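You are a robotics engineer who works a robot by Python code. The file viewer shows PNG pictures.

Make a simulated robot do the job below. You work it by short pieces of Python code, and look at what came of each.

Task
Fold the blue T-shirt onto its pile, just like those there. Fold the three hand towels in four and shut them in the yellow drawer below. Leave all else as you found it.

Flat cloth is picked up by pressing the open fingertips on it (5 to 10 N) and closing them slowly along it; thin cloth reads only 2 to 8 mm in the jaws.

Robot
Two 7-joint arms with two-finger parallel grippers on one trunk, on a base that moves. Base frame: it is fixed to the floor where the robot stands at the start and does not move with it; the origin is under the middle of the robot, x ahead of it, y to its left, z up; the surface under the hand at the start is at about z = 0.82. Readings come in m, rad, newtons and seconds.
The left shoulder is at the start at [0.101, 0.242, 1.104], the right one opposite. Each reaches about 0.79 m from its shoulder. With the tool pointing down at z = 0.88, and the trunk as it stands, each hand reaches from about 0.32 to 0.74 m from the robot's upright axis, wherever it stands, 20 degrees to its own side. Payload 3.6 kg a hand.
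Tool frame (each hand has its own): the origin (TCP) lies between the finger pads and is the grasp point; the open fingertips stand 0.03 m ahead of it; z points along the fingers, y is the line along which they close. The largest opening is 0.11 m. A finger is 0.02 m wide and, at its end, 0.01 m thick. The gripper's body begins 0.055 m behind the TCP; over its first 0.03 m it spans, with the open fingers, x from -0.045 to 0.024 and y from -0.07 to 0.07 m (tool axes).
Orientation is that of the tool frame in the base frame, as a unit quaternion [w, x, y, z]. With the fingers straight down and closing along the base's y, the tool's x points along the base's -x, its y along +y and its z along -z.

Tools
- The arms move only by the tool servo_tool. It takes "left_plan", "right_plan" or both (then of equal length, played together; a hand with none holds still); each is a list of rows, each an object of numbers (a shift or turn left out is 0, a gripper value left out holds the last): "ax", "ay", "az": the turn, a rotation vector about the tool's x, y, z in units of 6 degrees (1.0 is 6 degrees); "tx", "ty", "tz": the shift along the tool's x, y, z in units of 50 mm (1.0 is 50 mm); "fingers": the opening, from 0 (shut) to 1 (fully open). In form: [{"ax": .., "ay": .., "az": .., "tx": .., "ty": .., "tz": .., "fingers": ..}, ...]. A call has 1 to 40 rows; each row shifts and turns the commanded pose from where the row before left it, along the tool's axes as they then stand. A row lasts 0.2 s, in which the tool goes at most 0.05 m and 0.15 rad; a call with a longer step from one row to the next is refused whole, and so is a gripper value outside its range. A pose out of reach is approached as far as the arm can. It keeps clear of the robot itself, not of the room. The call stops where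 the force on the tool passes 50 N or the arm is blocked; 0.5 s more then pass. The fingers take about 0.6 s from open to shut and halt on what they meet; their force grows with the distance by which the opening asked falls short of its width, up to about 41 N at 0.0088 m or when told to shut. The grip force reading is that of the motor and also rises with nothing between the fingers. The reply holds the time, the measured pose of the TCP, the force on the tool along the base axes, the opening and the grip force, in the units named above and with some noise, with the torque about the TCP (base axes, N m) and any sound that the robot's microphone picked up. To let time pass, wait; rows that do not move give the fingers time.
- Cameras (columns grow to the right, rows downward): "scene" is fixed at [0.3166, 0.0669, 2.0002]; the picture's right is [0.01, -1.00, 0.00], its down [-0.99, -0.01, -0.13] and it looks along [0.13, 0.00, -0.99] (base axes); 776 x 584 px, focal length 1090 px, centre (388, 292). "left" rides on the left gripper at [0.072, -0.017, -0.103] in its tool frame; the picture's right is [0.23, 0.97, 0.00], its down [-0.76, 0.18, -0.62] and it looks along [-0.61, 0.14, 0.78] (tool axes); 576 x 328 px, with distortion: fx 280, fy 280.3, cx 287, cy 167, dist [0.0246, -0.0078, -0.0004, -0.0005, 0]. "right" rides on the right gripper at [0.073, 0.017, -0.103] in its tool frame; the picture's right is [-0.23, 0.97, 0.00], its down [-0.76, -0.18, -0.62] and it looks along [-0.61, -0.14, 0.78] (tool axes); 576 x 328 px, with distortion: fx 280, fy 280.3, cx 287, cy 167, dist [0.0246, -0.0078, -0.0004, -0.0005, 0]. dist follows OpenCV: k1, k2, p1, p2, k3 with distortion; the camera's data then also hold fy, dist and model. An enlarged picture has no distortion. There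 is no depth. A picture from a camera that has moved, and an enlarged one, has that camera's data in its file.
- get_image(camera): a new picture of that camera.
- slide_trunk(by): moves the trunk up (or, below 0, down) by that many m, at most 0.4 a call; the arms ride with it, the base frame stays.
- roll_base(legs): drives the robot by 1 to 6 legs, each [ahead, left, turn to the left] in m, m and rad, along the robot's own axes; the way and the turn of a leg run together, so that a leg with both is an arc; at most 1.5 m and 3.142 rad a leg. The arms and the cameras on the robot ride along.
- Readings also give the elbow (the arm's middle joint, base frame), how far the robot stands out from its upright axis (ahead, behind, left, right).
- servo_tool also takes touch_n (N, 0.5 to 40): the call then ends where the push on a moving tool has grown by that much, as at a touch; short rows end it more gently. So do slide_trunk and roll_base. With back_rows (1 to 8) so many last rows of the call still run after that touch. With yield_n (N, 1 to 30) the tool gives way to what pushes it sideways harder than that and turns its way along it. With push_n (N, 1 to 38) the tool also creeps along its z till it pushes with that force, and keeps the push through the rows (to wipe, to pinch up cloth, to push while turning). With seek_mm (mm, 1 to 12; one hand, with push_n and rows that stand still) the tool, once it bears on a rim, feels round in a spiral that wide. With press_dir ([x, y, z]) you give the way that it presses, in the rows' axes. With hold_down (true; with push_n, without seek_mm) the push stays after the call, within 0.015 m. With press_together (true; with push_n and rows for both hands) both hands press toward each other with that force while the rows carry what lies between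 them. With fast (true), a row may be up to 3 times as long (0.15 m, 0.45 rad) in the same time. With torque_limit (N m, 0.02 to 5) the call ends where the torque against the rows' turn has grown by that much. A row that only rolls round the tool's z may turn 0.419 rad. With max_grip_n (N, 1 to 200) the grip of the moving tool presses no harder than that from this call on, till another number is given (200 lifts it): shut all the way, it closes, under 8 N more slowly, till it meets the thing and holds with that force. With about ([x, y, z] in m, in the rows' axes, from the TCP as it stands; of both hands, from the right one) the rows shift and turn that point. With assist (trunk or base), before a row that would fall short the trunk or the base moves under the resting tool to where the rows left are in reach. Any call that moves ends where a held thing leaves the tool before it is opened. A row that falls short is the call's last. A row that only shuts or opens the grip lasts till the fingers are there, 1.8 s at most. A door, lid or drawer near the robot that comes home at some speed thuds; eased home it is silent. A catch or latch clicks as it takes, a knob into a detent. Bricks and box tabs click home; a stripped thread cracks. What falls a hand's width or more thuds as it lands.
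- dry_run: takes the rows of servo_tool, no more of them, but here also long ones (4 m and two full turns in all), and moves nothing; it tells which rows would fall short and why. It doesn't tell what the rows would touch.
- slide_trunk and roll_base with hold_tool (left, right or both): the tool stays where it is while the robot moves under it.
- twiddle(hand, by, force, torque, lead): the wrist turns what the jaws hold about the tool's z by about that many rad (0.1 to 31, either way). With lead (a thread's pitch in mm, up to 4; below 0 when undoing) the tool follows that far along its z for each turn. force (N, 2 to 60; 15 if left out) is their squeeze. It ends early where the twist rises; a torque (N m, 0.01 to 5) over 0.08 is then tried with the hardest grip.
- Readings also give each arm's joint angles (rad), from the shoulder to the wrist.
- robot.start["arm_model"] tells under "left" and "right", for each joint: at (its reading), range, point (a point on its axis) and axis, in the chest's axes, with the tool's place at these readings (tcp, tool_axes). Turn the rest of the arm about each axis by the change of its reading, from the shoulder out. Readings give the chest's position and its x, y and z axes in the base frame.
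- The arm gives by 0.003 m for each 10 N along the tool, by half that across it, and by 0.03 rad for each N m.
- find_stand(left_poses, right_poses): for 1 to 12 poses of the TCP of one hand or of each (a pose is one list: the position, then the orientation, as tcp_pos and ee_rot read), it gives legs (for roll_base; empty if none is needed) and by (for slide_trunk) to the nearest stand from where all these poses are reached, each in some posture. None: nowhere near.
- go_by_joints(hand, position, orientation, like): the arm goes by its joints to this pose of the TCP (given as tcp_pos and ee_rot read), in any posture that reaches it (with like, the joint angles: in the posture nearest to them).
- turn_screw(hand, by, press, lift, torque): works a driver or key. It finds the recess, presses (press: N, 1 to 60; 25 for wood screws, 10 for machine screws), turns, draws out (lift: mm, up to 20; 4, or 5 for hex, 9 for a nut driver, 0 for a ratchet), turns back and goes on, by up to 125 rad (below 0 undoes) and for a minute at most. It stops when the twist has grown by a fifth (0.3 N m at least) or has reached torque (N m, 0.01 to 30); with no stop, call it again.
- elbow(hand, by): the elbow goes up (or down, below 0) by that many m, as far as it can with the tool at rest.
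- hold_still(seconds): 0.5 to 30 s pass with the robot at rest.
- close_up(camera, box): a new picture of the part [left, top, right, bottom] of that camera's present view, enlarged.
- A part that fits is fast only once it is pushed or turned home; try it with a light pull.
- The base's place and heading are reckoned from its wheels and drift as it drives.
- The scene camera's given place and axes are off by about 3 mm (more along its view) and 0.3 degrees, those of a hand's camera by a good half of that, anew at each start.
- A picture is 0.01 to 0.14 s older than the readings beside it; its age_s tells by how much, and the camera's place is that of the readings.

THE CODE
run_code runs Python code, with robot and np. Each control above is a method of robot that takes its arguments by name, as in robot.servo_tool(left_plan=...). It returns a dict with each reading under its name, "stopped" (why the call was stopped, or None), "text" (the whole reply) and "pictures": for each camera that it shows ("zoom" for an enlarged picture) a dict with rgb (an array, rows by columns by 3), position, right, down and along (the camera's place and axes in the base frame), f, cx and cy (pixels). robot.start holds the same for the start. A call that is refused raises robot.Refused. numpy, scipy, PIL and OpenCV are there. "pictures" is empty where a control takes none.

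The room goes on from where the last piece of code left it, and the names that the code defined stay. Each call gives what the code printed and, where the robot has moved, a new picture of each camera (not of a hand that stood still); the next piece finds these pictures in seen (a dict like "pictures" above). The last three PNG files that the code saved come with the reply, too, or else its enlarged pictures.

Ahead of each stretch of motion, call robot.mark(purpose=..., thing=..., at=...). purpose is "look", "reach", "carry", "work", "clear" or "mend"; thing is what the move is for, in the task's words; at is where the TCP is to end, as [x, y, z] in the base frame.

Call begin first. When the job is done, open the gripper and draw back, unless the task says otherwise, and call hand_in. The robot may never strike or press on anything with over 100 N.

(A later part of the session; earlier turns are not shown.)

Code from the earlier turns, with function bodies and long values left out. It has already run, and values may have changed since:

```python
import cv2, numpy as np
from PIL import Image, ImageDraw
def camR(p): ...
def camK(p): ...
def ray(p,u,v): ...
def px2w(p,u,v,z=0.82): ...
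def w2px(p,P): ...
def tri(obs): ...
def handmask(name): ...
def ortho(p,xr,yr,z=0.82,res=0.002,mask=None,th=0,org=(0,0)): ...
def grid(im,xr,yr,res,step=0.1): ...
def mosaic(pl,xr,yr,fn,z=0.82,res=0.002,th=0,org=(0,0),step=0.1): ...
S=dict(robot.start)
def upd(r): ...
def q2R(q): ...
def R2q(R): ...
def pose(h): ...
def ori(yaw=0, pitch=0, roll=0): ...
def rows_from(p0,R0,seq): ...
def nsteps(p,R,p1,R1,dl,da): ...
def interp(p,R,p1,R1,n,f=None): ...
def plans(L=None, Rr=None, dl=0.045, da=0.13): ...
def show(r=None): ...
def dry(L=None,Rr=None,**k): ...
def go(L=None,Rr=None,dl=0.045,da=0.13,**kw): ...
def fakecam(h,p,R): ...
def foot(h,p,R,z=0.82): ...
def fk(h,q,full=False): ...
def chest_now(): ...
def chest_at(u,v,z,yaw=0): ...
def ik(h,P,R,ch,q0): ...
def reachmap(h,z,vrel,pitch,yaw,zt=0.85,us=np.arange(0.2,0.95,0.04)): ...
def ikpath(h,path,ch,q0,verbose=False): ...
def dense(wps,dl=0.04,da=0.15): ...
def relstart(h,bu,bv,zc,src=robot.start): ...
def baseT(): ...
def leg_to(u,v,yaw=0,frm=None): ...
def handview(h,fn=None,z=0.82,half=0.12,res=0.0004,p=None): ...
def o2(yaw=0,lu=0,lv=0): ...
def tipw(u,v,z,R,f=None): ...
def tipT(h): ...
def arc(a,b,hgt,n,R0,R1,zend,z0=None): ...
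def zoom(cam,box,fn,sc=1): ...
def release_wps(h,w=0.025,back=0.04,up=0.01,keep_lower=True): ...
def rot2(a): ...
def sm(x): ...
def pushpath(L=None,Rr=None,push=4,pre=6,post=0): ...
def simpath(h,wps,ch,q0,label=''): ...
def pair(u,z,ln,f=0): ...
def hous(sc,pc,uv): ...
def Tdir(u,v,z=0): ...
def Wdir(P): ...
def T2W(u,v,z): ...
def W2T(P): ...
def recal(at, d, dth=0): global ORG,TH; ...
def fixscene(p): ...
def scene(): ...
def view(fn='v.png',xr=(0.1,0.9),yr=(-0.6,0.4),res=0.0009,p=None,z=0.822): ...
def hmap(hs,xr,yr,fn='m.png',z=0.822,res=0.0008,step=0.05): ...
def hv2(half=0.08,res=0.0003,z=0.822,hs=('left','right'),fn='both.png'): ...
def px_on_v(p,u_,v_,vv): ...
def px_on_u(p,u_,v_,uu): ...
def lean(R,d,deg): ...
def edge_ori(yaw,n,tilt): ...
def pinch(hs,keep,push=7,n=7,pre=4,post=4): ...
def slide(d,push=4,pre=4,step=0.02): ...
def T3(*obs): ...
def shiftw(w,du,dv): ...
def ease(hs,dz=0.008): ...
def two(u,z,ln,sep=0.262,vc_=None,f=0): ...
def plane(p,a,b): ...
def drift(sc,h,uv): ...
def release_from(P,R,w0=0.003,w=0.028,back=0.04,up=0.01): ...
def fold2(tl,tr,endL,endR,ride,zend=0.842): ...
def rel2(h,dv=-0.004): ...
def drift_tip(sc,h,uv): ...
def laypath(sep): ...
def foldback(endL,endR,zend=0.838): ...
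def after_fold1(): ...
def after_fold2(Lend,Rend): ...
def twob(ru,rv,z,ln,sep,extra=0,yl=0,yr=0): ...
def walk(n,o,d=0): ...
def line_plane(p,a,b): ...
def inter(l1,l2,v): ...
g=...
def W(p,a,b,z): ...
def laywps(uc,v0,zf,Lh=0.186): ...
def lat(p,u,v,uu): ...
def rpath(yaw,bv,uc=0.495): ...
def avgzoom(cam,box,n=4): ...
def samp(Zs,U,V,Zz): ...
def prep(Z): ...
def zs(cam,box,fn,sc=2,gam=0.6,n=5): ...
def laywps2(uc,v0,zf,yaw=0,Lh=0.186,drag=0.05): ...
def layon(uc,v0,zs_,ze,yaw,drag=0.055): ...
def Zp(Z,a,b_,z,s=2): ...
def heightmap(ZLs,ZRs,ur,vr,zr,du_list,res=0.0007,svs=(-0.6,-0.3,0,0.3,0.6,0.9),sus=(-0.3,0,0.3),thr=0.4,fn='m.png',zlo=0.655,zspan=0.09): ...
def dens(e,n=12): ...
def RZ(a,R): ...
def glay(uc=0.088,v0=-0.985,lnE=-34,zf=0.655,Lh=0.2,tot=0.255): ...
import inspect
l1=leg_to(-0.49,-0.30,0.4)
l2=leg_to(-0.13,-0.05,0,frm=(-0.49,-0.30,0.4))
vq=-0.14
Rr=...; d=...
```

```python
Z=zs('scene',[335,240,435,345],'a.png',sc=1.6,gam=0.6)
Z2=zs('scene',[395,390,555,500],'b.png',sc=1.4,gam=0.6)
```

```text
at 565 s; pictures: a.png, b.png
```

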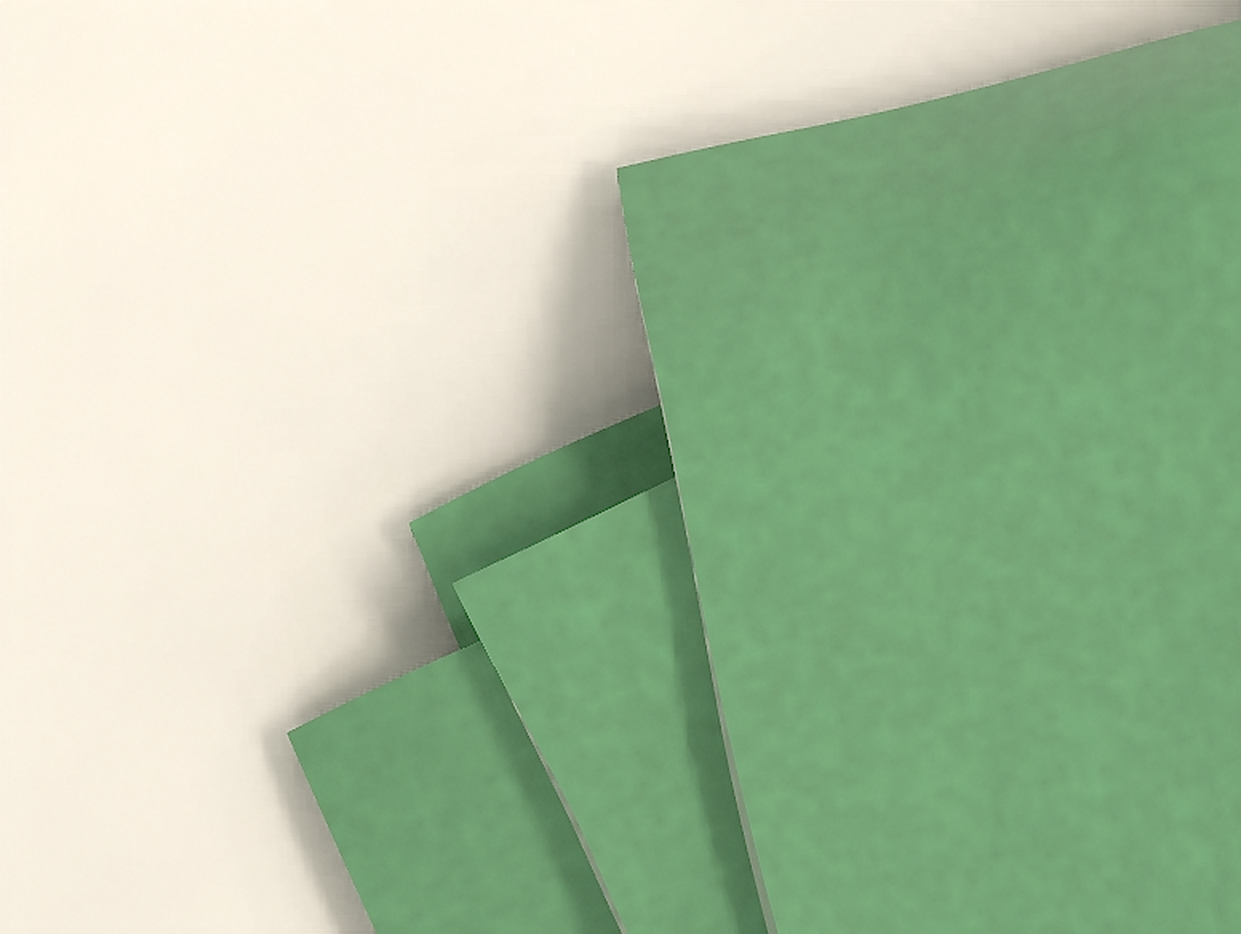

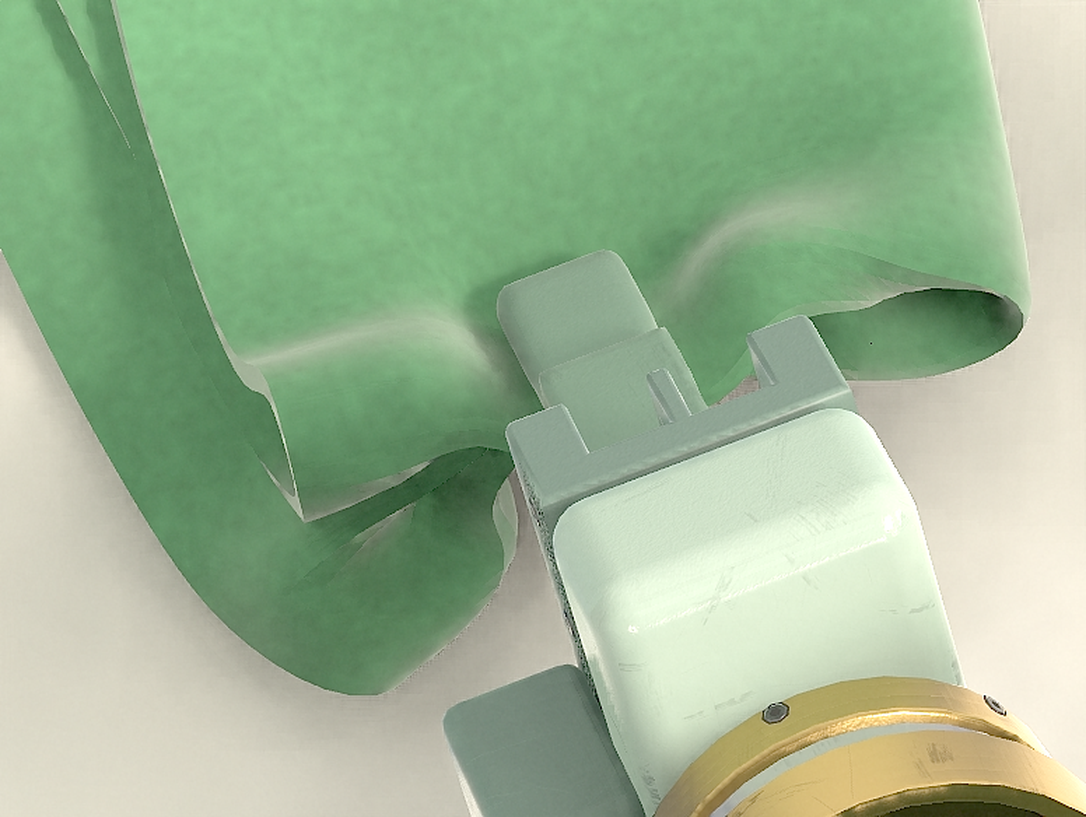

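```python
P,R=pose('right'); t=tipT('right')
rel=release_from(P,R,w0=S['right_width'],w=0.034,back=0.04,up=0.01)
Rr=rel+[tipw(t[0]-0.015,t[1],0.915,o2(75,24),0.36),tipw(0.36,-0.14,0.95,o2(20,8),0.36),tipw(0.45,-0.14,0.94,o2(-45,-2),0.36),tipw(0.49,-0.138,0.90,o2(-95,-6),0.36)]
d=dry(None,Rr)
if 'every row' in d['text']:
    robot.mark(purpose='mend',thing='green hand towel',at=[float(x) for x in T2W(0.49,-0.135,0.855)])
    r=go(None,Rr); show(); print(tipT('right'))
    p=view('v.png',xr=(0.15,0.7),yr=(-0.4,0.2),res=0.0006)
    hv2(0.1,0.0003,0.826,hs=('right',))
```

```text
32 rows: every row is in reach
left T [0.3984 0.2066 1.0193] z [ 0. -0. -1.] fw [-0.01 -1.    0.  ] w 0.0414 g 0.0 F [0.1, 0.2, -0.3]
right T [ 0.4923 -0.1383  0.9316] z [-0.1  0.  -1. ] fw [-0.09 -1.    0.01] w 0.04 g 0.1 F [0.2, -0.2, 0.7]
t 572.2 stopped None base [-0.1357, -0.0938, 0.446] trunk [-0.242, 0.521]
[ 0.4894 -0.1382  0.9017]
at 572 s; pictures: scene, right, v.png, both.png
```

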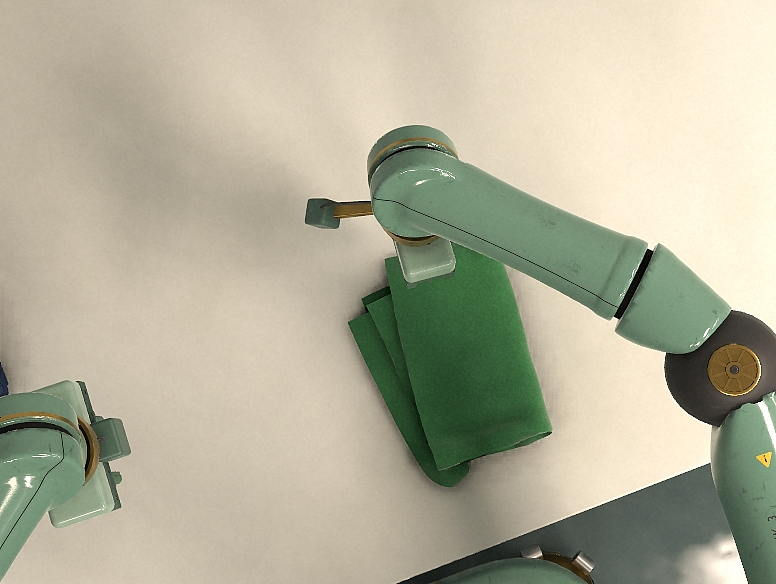

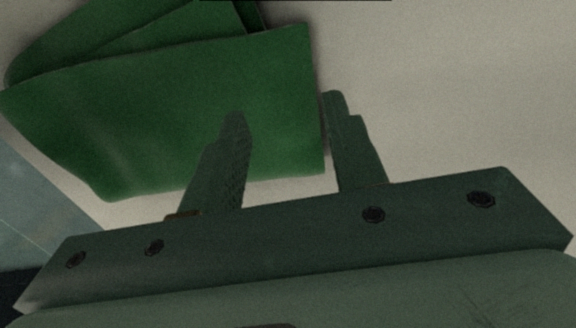

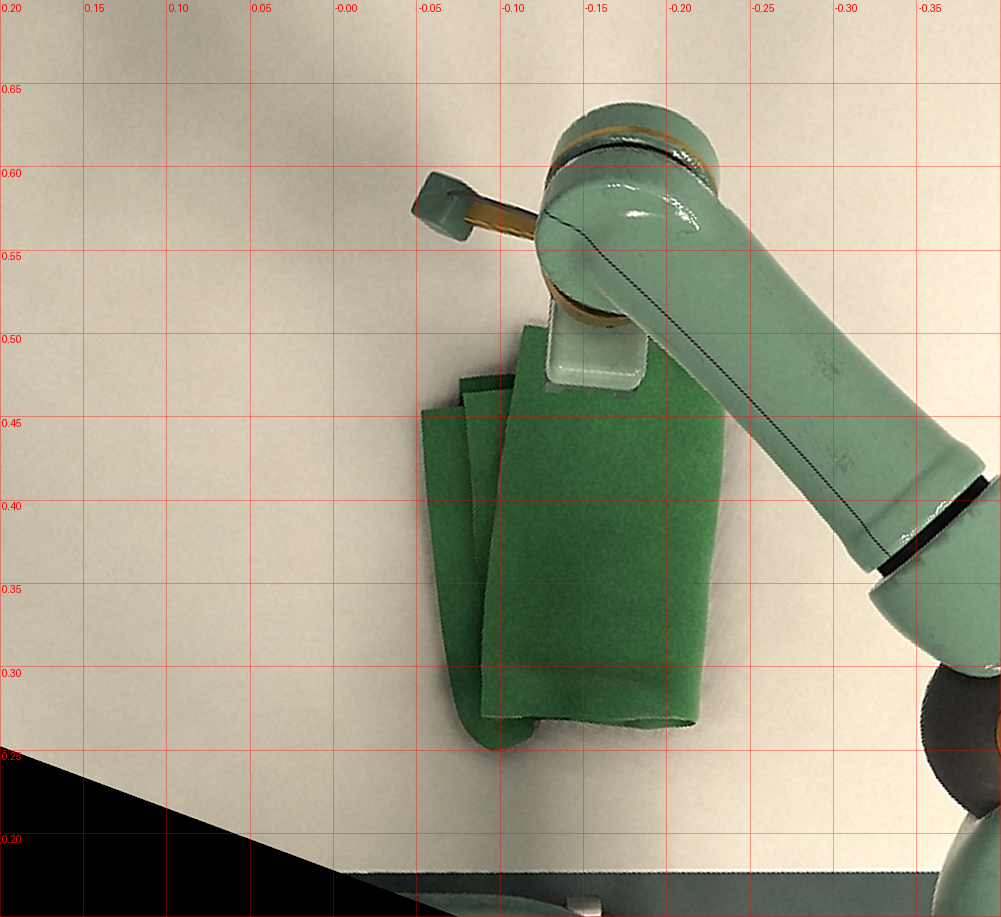

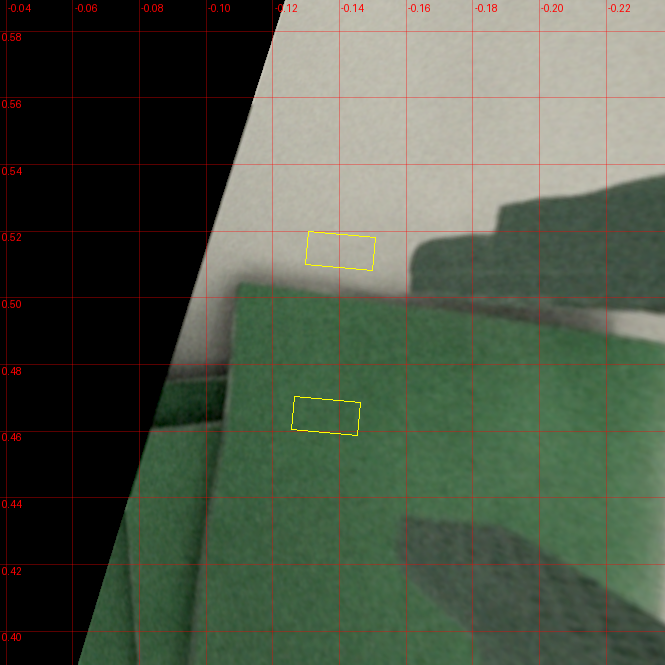

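```python
n=np.array([0.99,-0.14]); n/=np.linalg.norm(n); e=np.array([0.501,-0.130]); w=0.034
c=e+n*(0.006-w/2); Rg=edge_ori(-98,n,7)
Rr=[tipw(c[0],c[1],0.86,Rg,w/0.11),tipw(c[0],c[1],0.838,Rg,w/0.11),tipw(c[0],c[1],0.831,Rg,w/0.11)]
r=go(None,Rr); print(tipT('right'),S['right_width'],S['right_ft_force'])
r=pinch(['right'],{'right':n},push=6); show(); print(tipT('right'))
r=ease(['right']); show()
p=robot.get_image(camera='right')['pictures']['right']; Image.fromarray(g(p['rgb'])).resize((1152,656),Image.LANCZOS).save('a.png')
```

```text
[ 0.4906 -0.1282  0.8317] 0.0343 [0.1, -0.7, 3.0]
left T [0.3977 0.2066 1.0199] z [ 0. -0. -1.] fw [-0.01 -1.    0.  ] w 0.0414 g 0.1 F [0.3, 0.2, -0.2]
right T [ 0.507  -0.131   0.8606] z [-0.13  0.02 -0.99] fw [-0.14 -0.99  0.  ] w 0.0057 g 6.0 F [-0.6, -1.0, 6.3]
t 576.3 stopped None base [-0.1357, -0.0938, 0.446] trunk [-0.242, 0.521]
[ 0.5032 -0.1305  0.8308]
left T [0.3982 0.2065 1.0197] z [ 0. -0. -1.] fw [-0.01 -1.    0.  ] w 0.0414 g 0.0 F [0.2, 0.2, -0.4]
right T [ 0.5079 -0.1306  0.8661] z [-0.12  0.02 -0.99] fw [-0.14 -0.99 -0.  ] w 0.0055 g 4.6 F [0.1, -0.6, 1.4]
t 577.6 stopped None base [-0.1357, -0.0938, 0.446] trunk [-0.243, 0.52]
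at 578 s; pictures: scene, right, a.png
```

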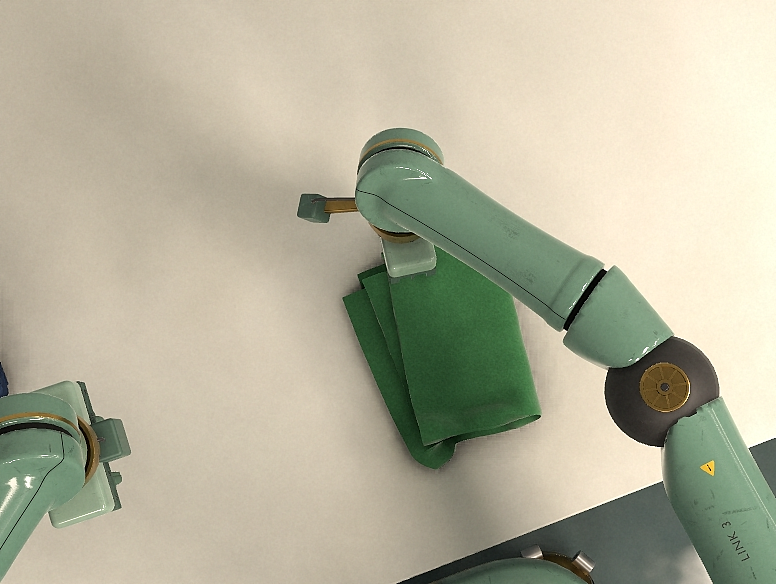

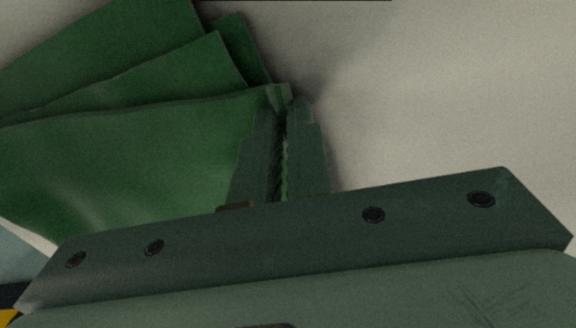

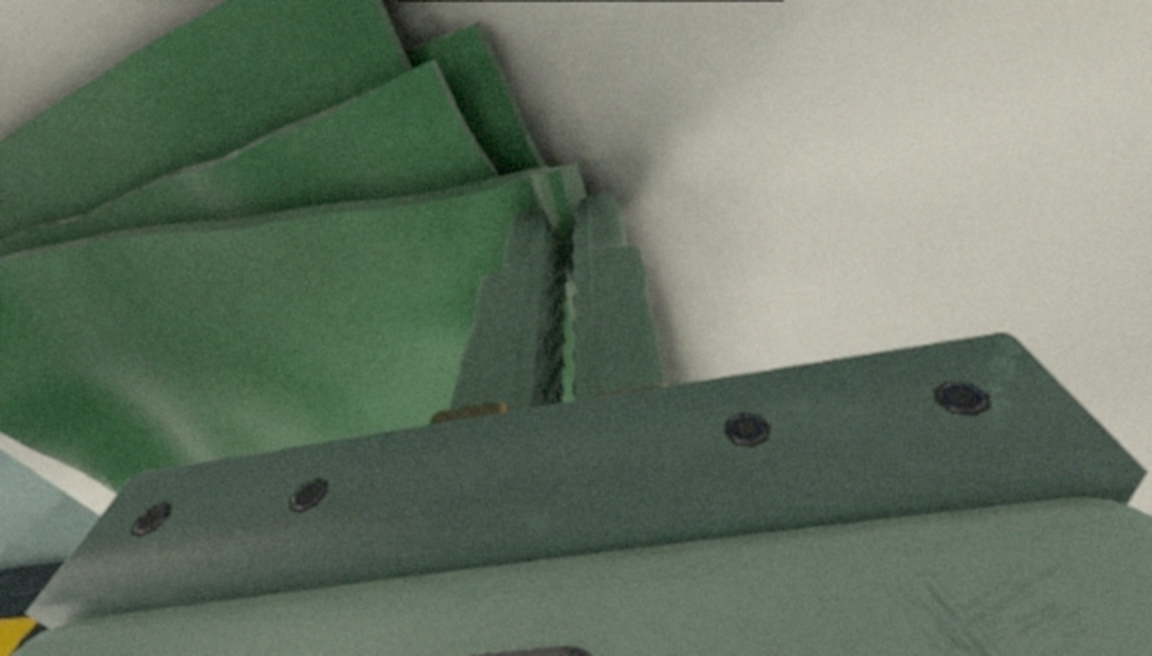

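```python
Z=zs('right',[230,65,340,135],'a.png',sc=2,gam=0.6)
r=upd(robot.hold_still(seconds=0.5)); show()
```

```text
left T [0.3982 0.2064 1.0196] z [ 0. -0. -1.] fw [-0.01 -1.    0.  ] w 0.0414 g 0.1 F [0.1, 0.2, -0.3]
right T [ 0.5078 -0.1306  0.866 ] z [-0.12  0.02 -0.99] fw [-0.14 -0.99 -0.  ] w 0.0055 g 5.5 F [-0.1, -0.6, 1.3]
t 578.1 stopped None base [-0.1357, -0.0938, 0.446] trunk [-0.243, 0.52]
at 578 s; pictures: scene, a.png
```

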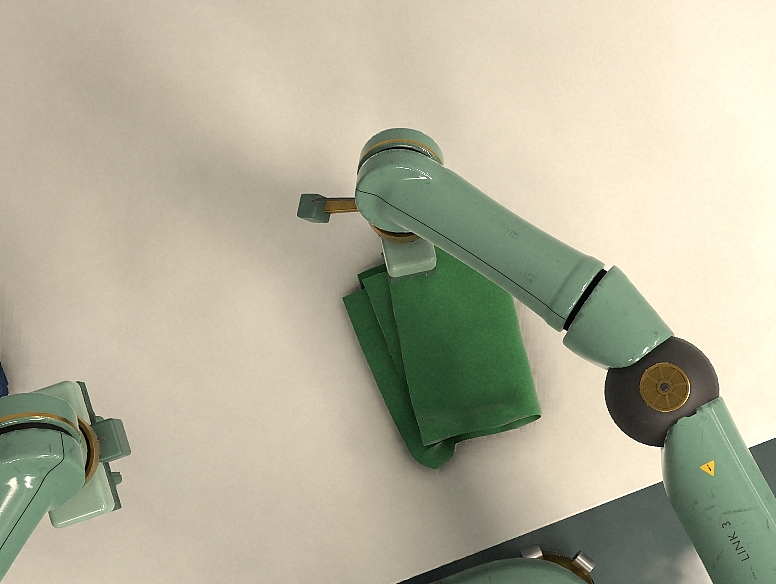

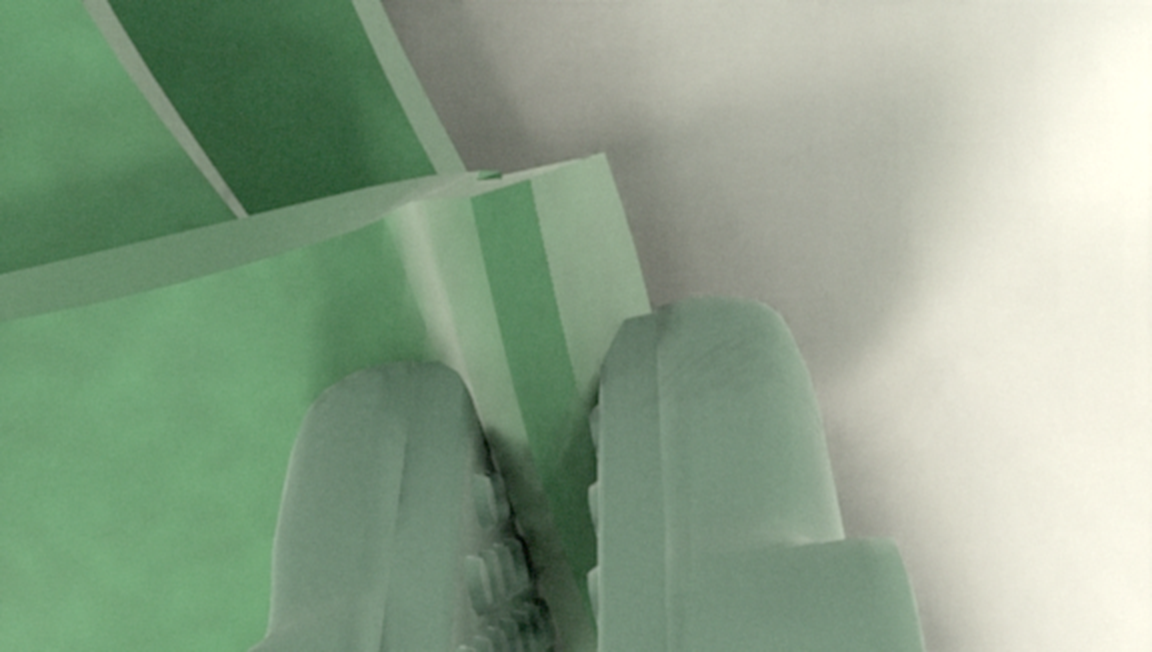

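```python
Rr=[tipw(0.50,-0.137,0.87,o2(-88,-4),0),tipw(0.49,-0.16,0.93,o2(-55,0),0),tipw(0.47,-0.19,1.02,o2(0,8),0),tipw(0.45,-0.20,1.12,o2(55,18),0),tipw(0.43,-0.20,1.22,o2(90,28),0)]
d=dry(None,Rr,dl=0.03)
if 'every row' in d['text']:
    r=go(None,Rr,dl=0.03); show(); print(tipT('right'))
    p=view('v.png',xr=(0.15,0.7),yr=(-0.4,0.2),res=0.0006)
```

```text
28 rows: every row is in reach
left T [0.3982 0.2065 1.0195] z [ 0. -0. -1.] fw [-0.01 -1.    0.  ] w 0.0414 g 0.0 F [0.5, 0.1, -0.4]
right T [ 0.4133 -0.1997  1.2454] z [ 0.47 -0.   -0.88] fw [ 0.  1. -0.] w 0.0037 g 41.0 F [0.2, -0.2, 0.3]
t 584.2 stopped None base [-0.1357, -0.0938, 0.446] trunk [-0.243, 0.52]
[ 0.4275 -0.1998  1.219 ]
at 584 s; pictures: scene, right, v.png
```

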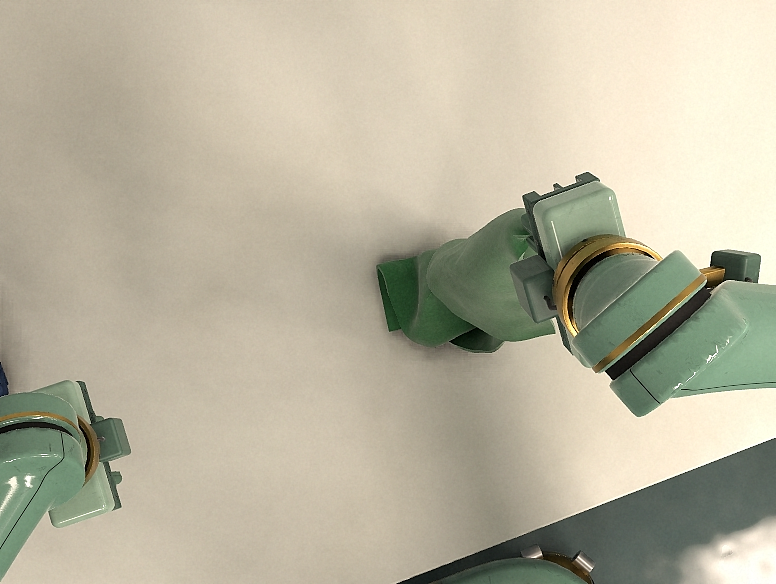

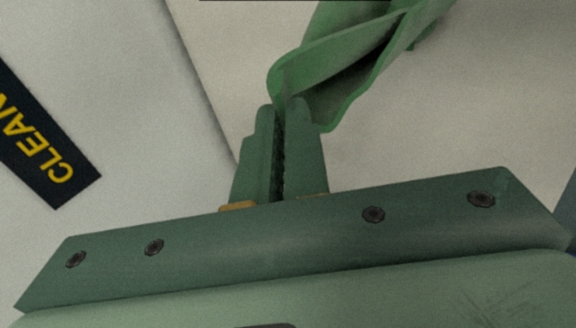

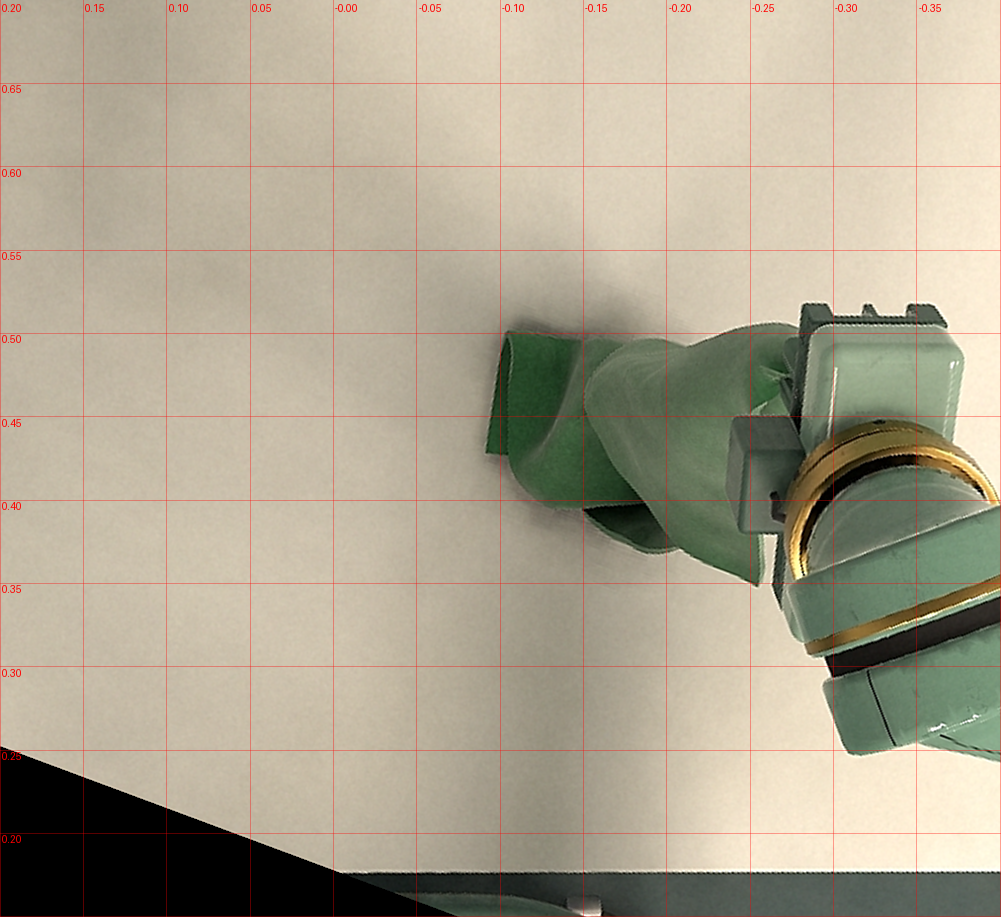

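```python
Z=zs('scene',[365,190,575,365],'a.png',sc=1.6,gam=0.6)
Z2=zs('right',[250,0,490,140],'b.png',sc=2,gam=0.6)
```

```text
at 586 s; pictures: a.png, b.png
```

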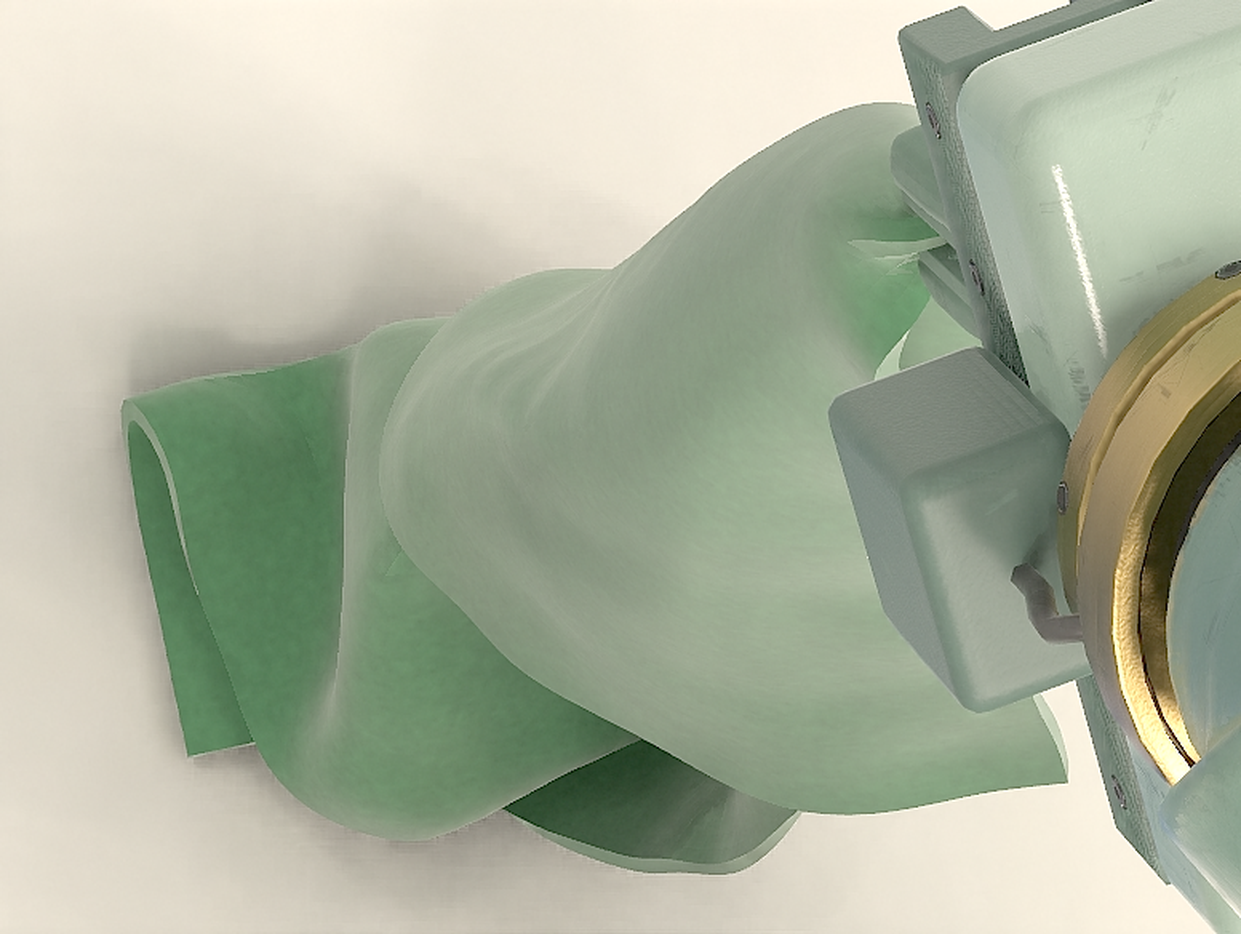

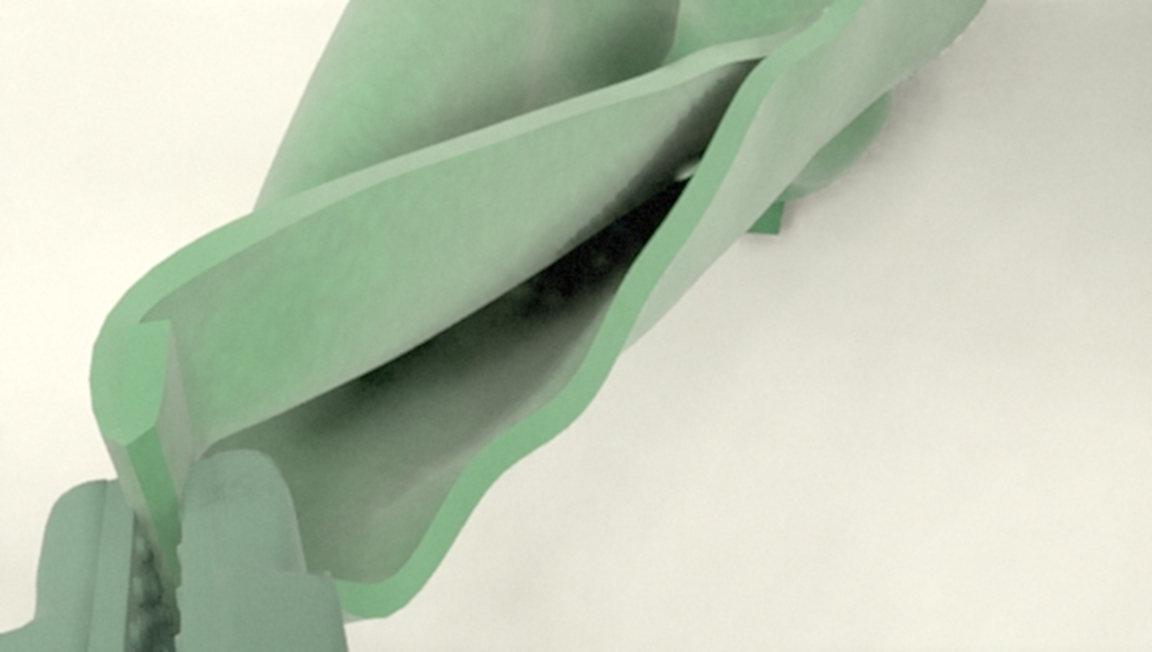

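```python
Rr=[tipw(0.445,-0.202,1.16,o2(95,27),0),tipw(0.475,-0.21,1.105,o2(102,26),0),tipw(0.525,-0.24,1.045,o2(108,24),0),tipw(0.545,-0.30,1.005,o2(110,20),0)]
d=dry(None,Rr,dl=0.03)
if 'every row' in d['text']:
    r=go(None,Rr,dl=0.03); show(); print(tipT('right'))
    p=view('v.png',xr=(0.15,0.7),yr=(-0.5,0.1),res=0.0006)
```

```text
12 rows: every row is in reach
left T [0.3978 0.2064 1.02  ] z [ 0. -0. -1.] fw [-0.01 -1.    0.  ] w 0.0414 g 0.1 F [0.1, 0.2, -0.5]
right T [ 0.5346 -0.3004  1.0337] z [ 0.35  0.   -0.94] fw [-0.32  0.94 -0.12] w 0.0037 g 41.0 F [-0.1, 0.2, 0.7]
t 588.8 stopped None base [-0.1357, -0.0938, 0.446] trunk [-0.243, 0.52]
[ 0.545  -0.3003  1.0056]
at 589 s; pictures: scene, right, v.png
```

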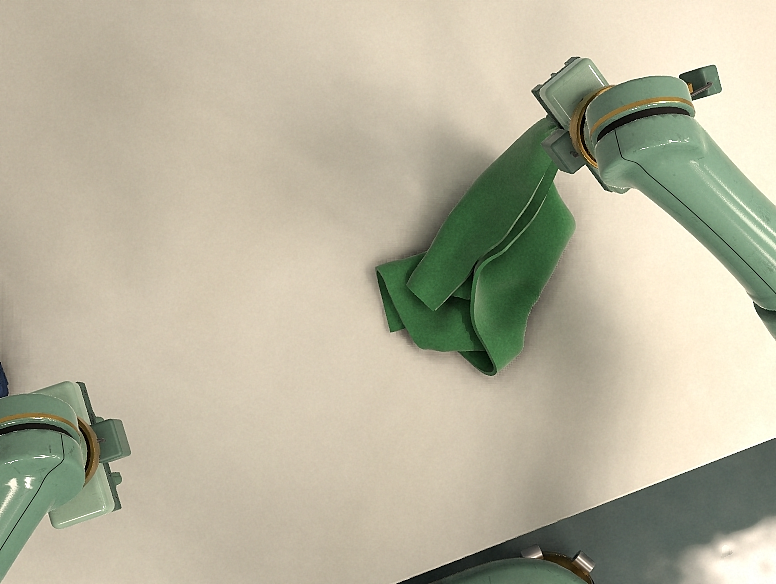

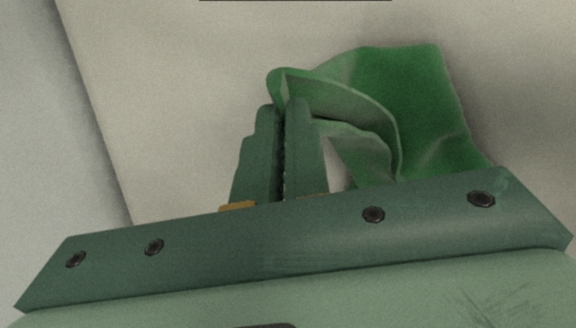

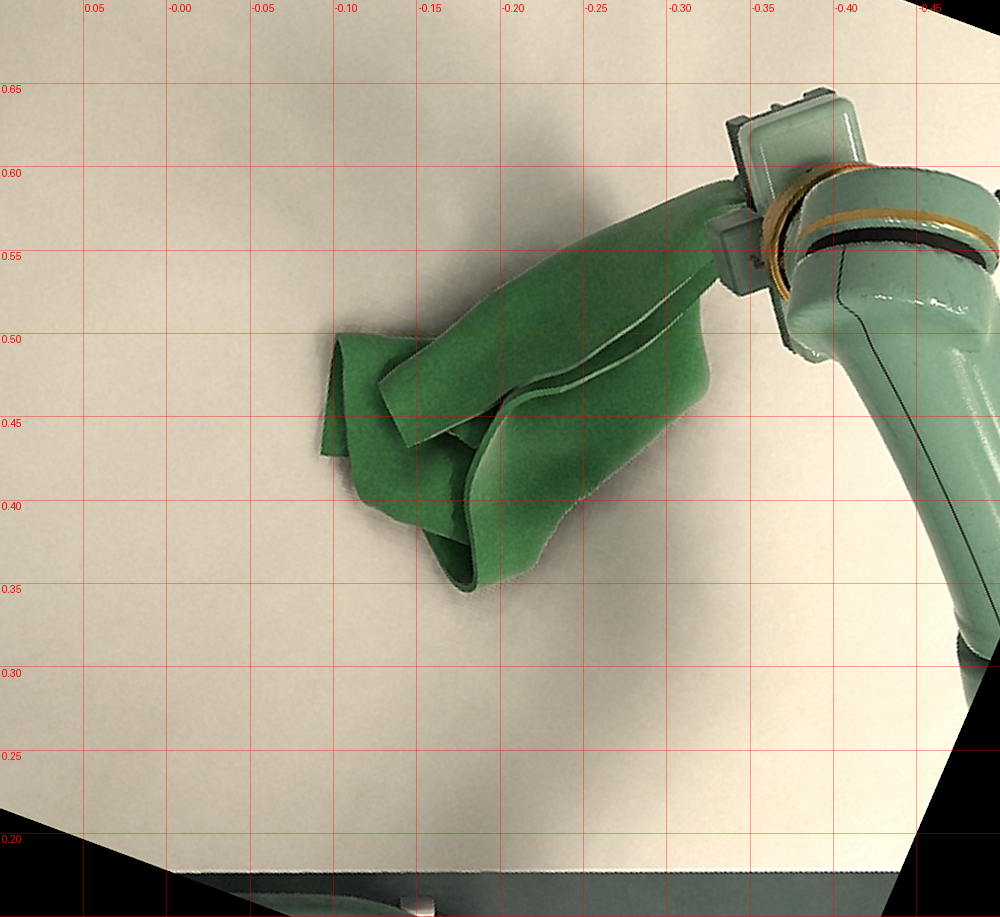

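```python
L=[tipw(0.39,0.08,0.96,o2(-80,0,-8),0.4),tipw(0.385,-0.03,0.92,o2(-65,4,-12),0.4)]
d=dry(L,None)
if 'every row' in d['text']:
    robot.mark(purpose='mend',thing='green hand towel',at=[float(x) for x in T2W(0.44,-0.15,0.87)])
    r=go(L,None); show()
    Z=zs('scene',[365,190,565,385],'a.png',sc=1.4,gam=0.6)
    p=robot.get_image(camera='left')['pictures']['left']; Image.fromarray(g(p['rgb'])).resize((1152,656),Image.LANCZOS).save('b.png')
```

```text
6 rows: every row is in reach
left T [ 0.3824 -0.0233  0.9491] z [ 0.07 -0.21 -0.98] fw [ 0.4  -0.89  0.22] w 0.0444 g 0.1 F [0.4, 0.1, -0.1]
right T [ 0.5348 -0.2998  1.033 ] z [ 0.35  0.   -0.94] fw [-0.32  0.94 -0.12] w 0.0037 g 41.1 F [0.2, 0.4, 0.6]
t 590.7 stopped None base [-0.1357, -0.0937, 0.446] trunk [-0.243, 0.52]
at 591 s; pictures: scene, left, a.png, b.png
```

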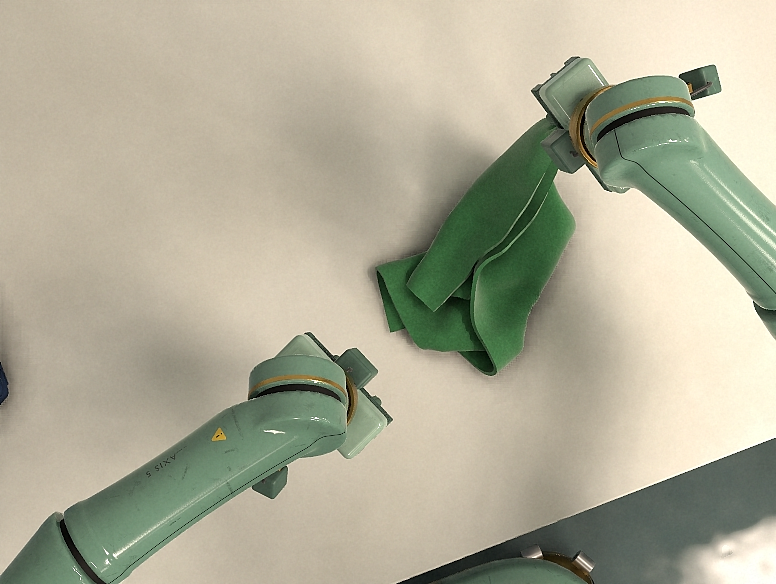

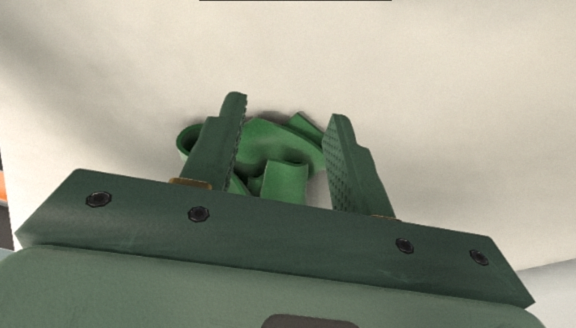

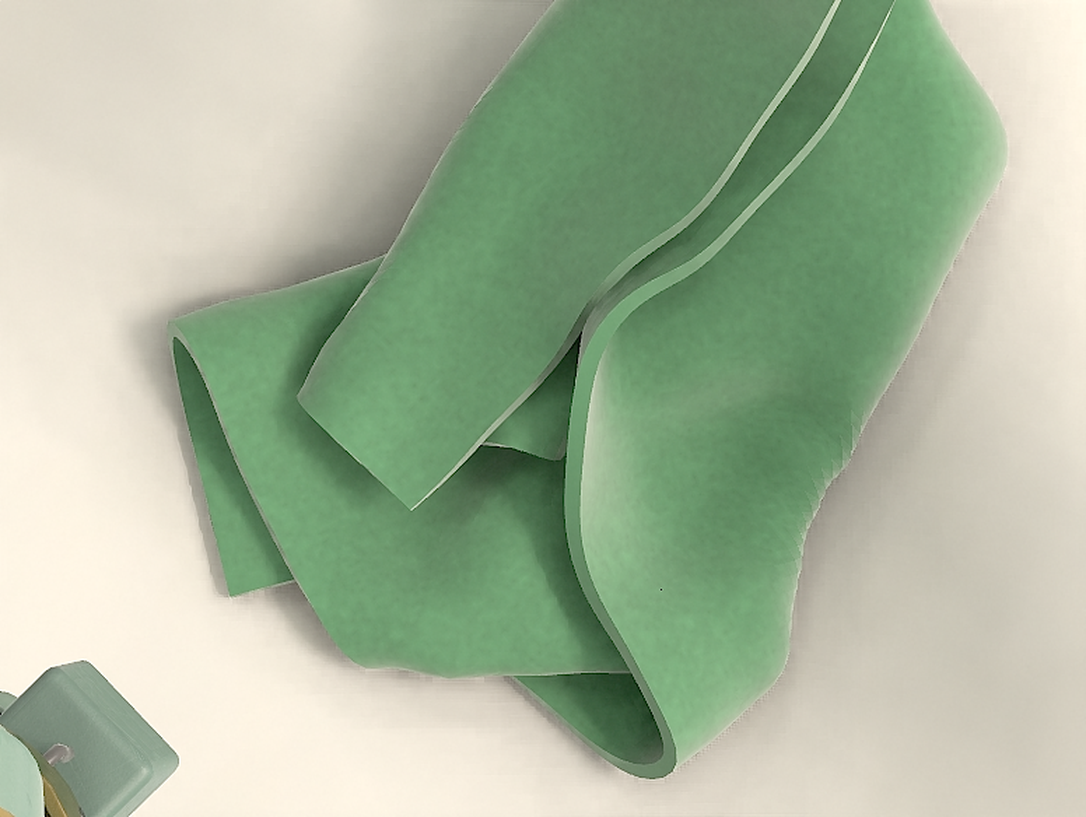

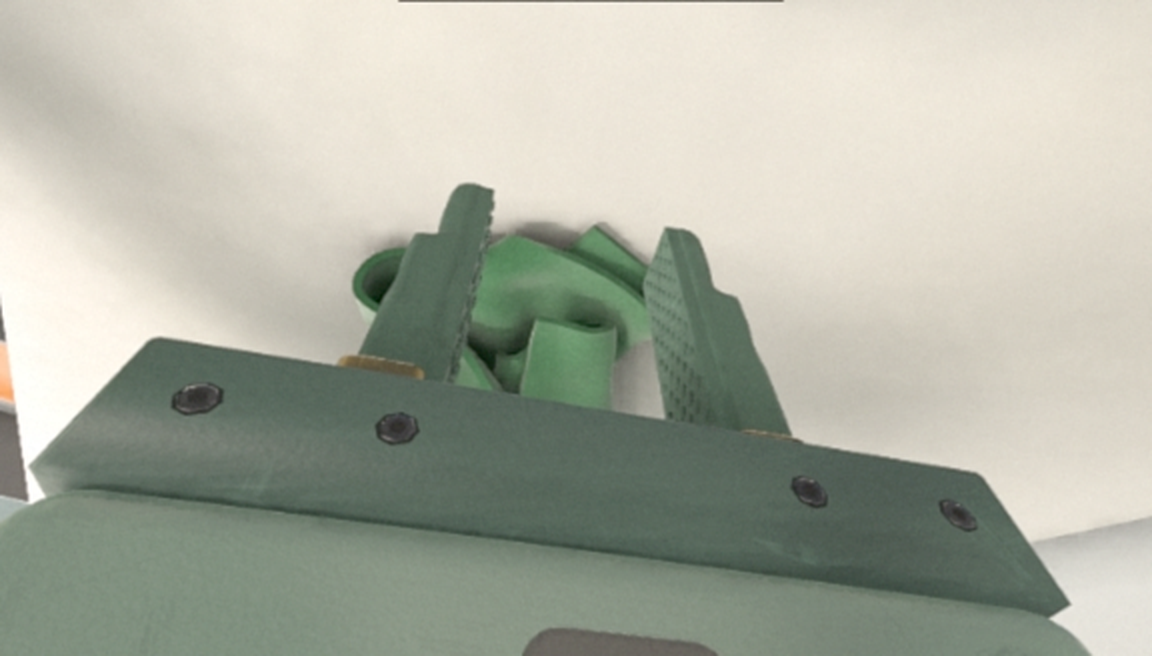

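```python
ZL=zs('left',[230,105,340,205],'b.png',sc=2,gam=0.6)
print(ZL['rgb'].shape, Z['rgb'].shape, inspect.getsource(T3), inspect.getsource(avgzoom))
```

```text
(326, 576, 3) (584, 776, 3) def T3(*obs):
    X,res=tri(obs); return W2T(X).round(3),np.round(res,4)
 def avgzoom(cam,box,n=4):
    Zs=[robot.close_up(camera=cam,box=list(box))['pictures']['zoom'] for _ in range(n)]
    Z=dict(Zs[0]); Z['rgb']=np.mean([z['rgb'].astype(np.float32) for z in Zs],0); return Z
at 591 s; pictures: b.png
```

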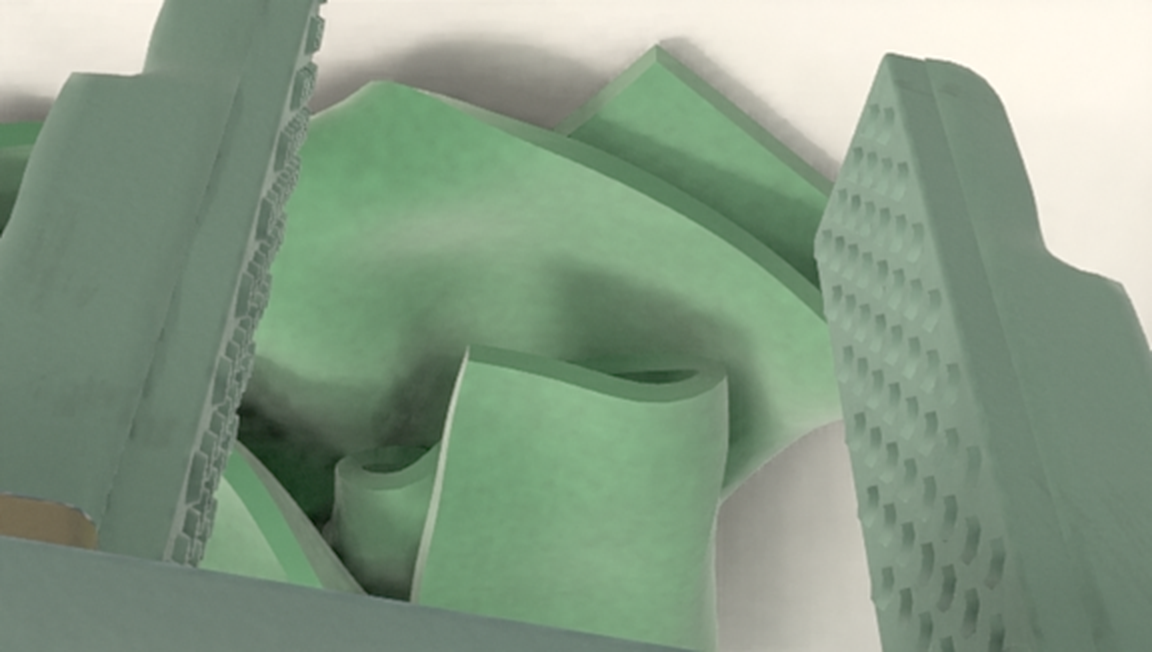

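```python
Zs=fixscene(Z)
def TT(a,b): return T3((Zs,a[0]/1.4,a[1]/1.4),(ZL,b[0]/2,b[1]/2))
print('A',TT((412,509),(468,355)))
print('foldtip',TT((300,398),(726,378)))
print('table corner',TT((230,596),(657,50)))
print('edge pt',TT((485,443),(440,450)),TT((530,395),(413,600)))
```

```text
A (array([ 0.433, -0.141,  0.845]), array([0.0038, 0.0038]))
foldtip (array([ 0.471, -0.124,  0.84 ]), array([0.0045, 0.0045]))
table corner (array([ 0.43 , -0.091,  0.819]), array([0.0034, 0.0034]))
edge pt (array([ 0.443, -0.164,  0.845]), array([0.0042, 0.0042])) (array([ 0.448, -0.177,  0.867]), array([0.0046, 0.0046]))
at 591 s; pictures: none, as the robot has not moved
```

```python
Rr=[tipw(0.548,-0.29,1.09,o2(100,23),0),tipw(0.55,-0.275,1.175,o2(88,27),0)]
d=dry(None,Rr,dl=0.03)
if 'every row' in d['text']:
    r=go(None,Rr,dl=0.03); show(); print(tipT('right'))
    Z=zs('scene',[365,90,635,360],'a.png',sc=1.6,gam=0.6)
    p=robot.get_image(camera='left')['pictures']['left']; Image.fromarray(g(p['rgb'])).resize((1152,656),Image.LANCZOS).save('b.png')
```

```text
6 rows: every row is in reach
left T [ 0.3824 -0.0234  0.949 ] z [ 0.07 -0.21 -0.98] fw [ 0.4  -0.89  0.22] w 0.0444 g 0.2 F [0.4, 0.2, -0.2]
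right T [ 0.5376 -0.2747  1.2022] z [ 0.44 -0.   -0.9 ] fw [0.03 1.   0.01] w 0.0037 g 41.0 F [0.0, 0.1, 0.4]
t 592.3 stopped None base [-0.1357, -0.0938, 0.446] trunk [-0.243, 0.52]
[ 0.5509 -0.2748  1.1753]
at 594 s; pictures: scene, right, a.png, b.png
```

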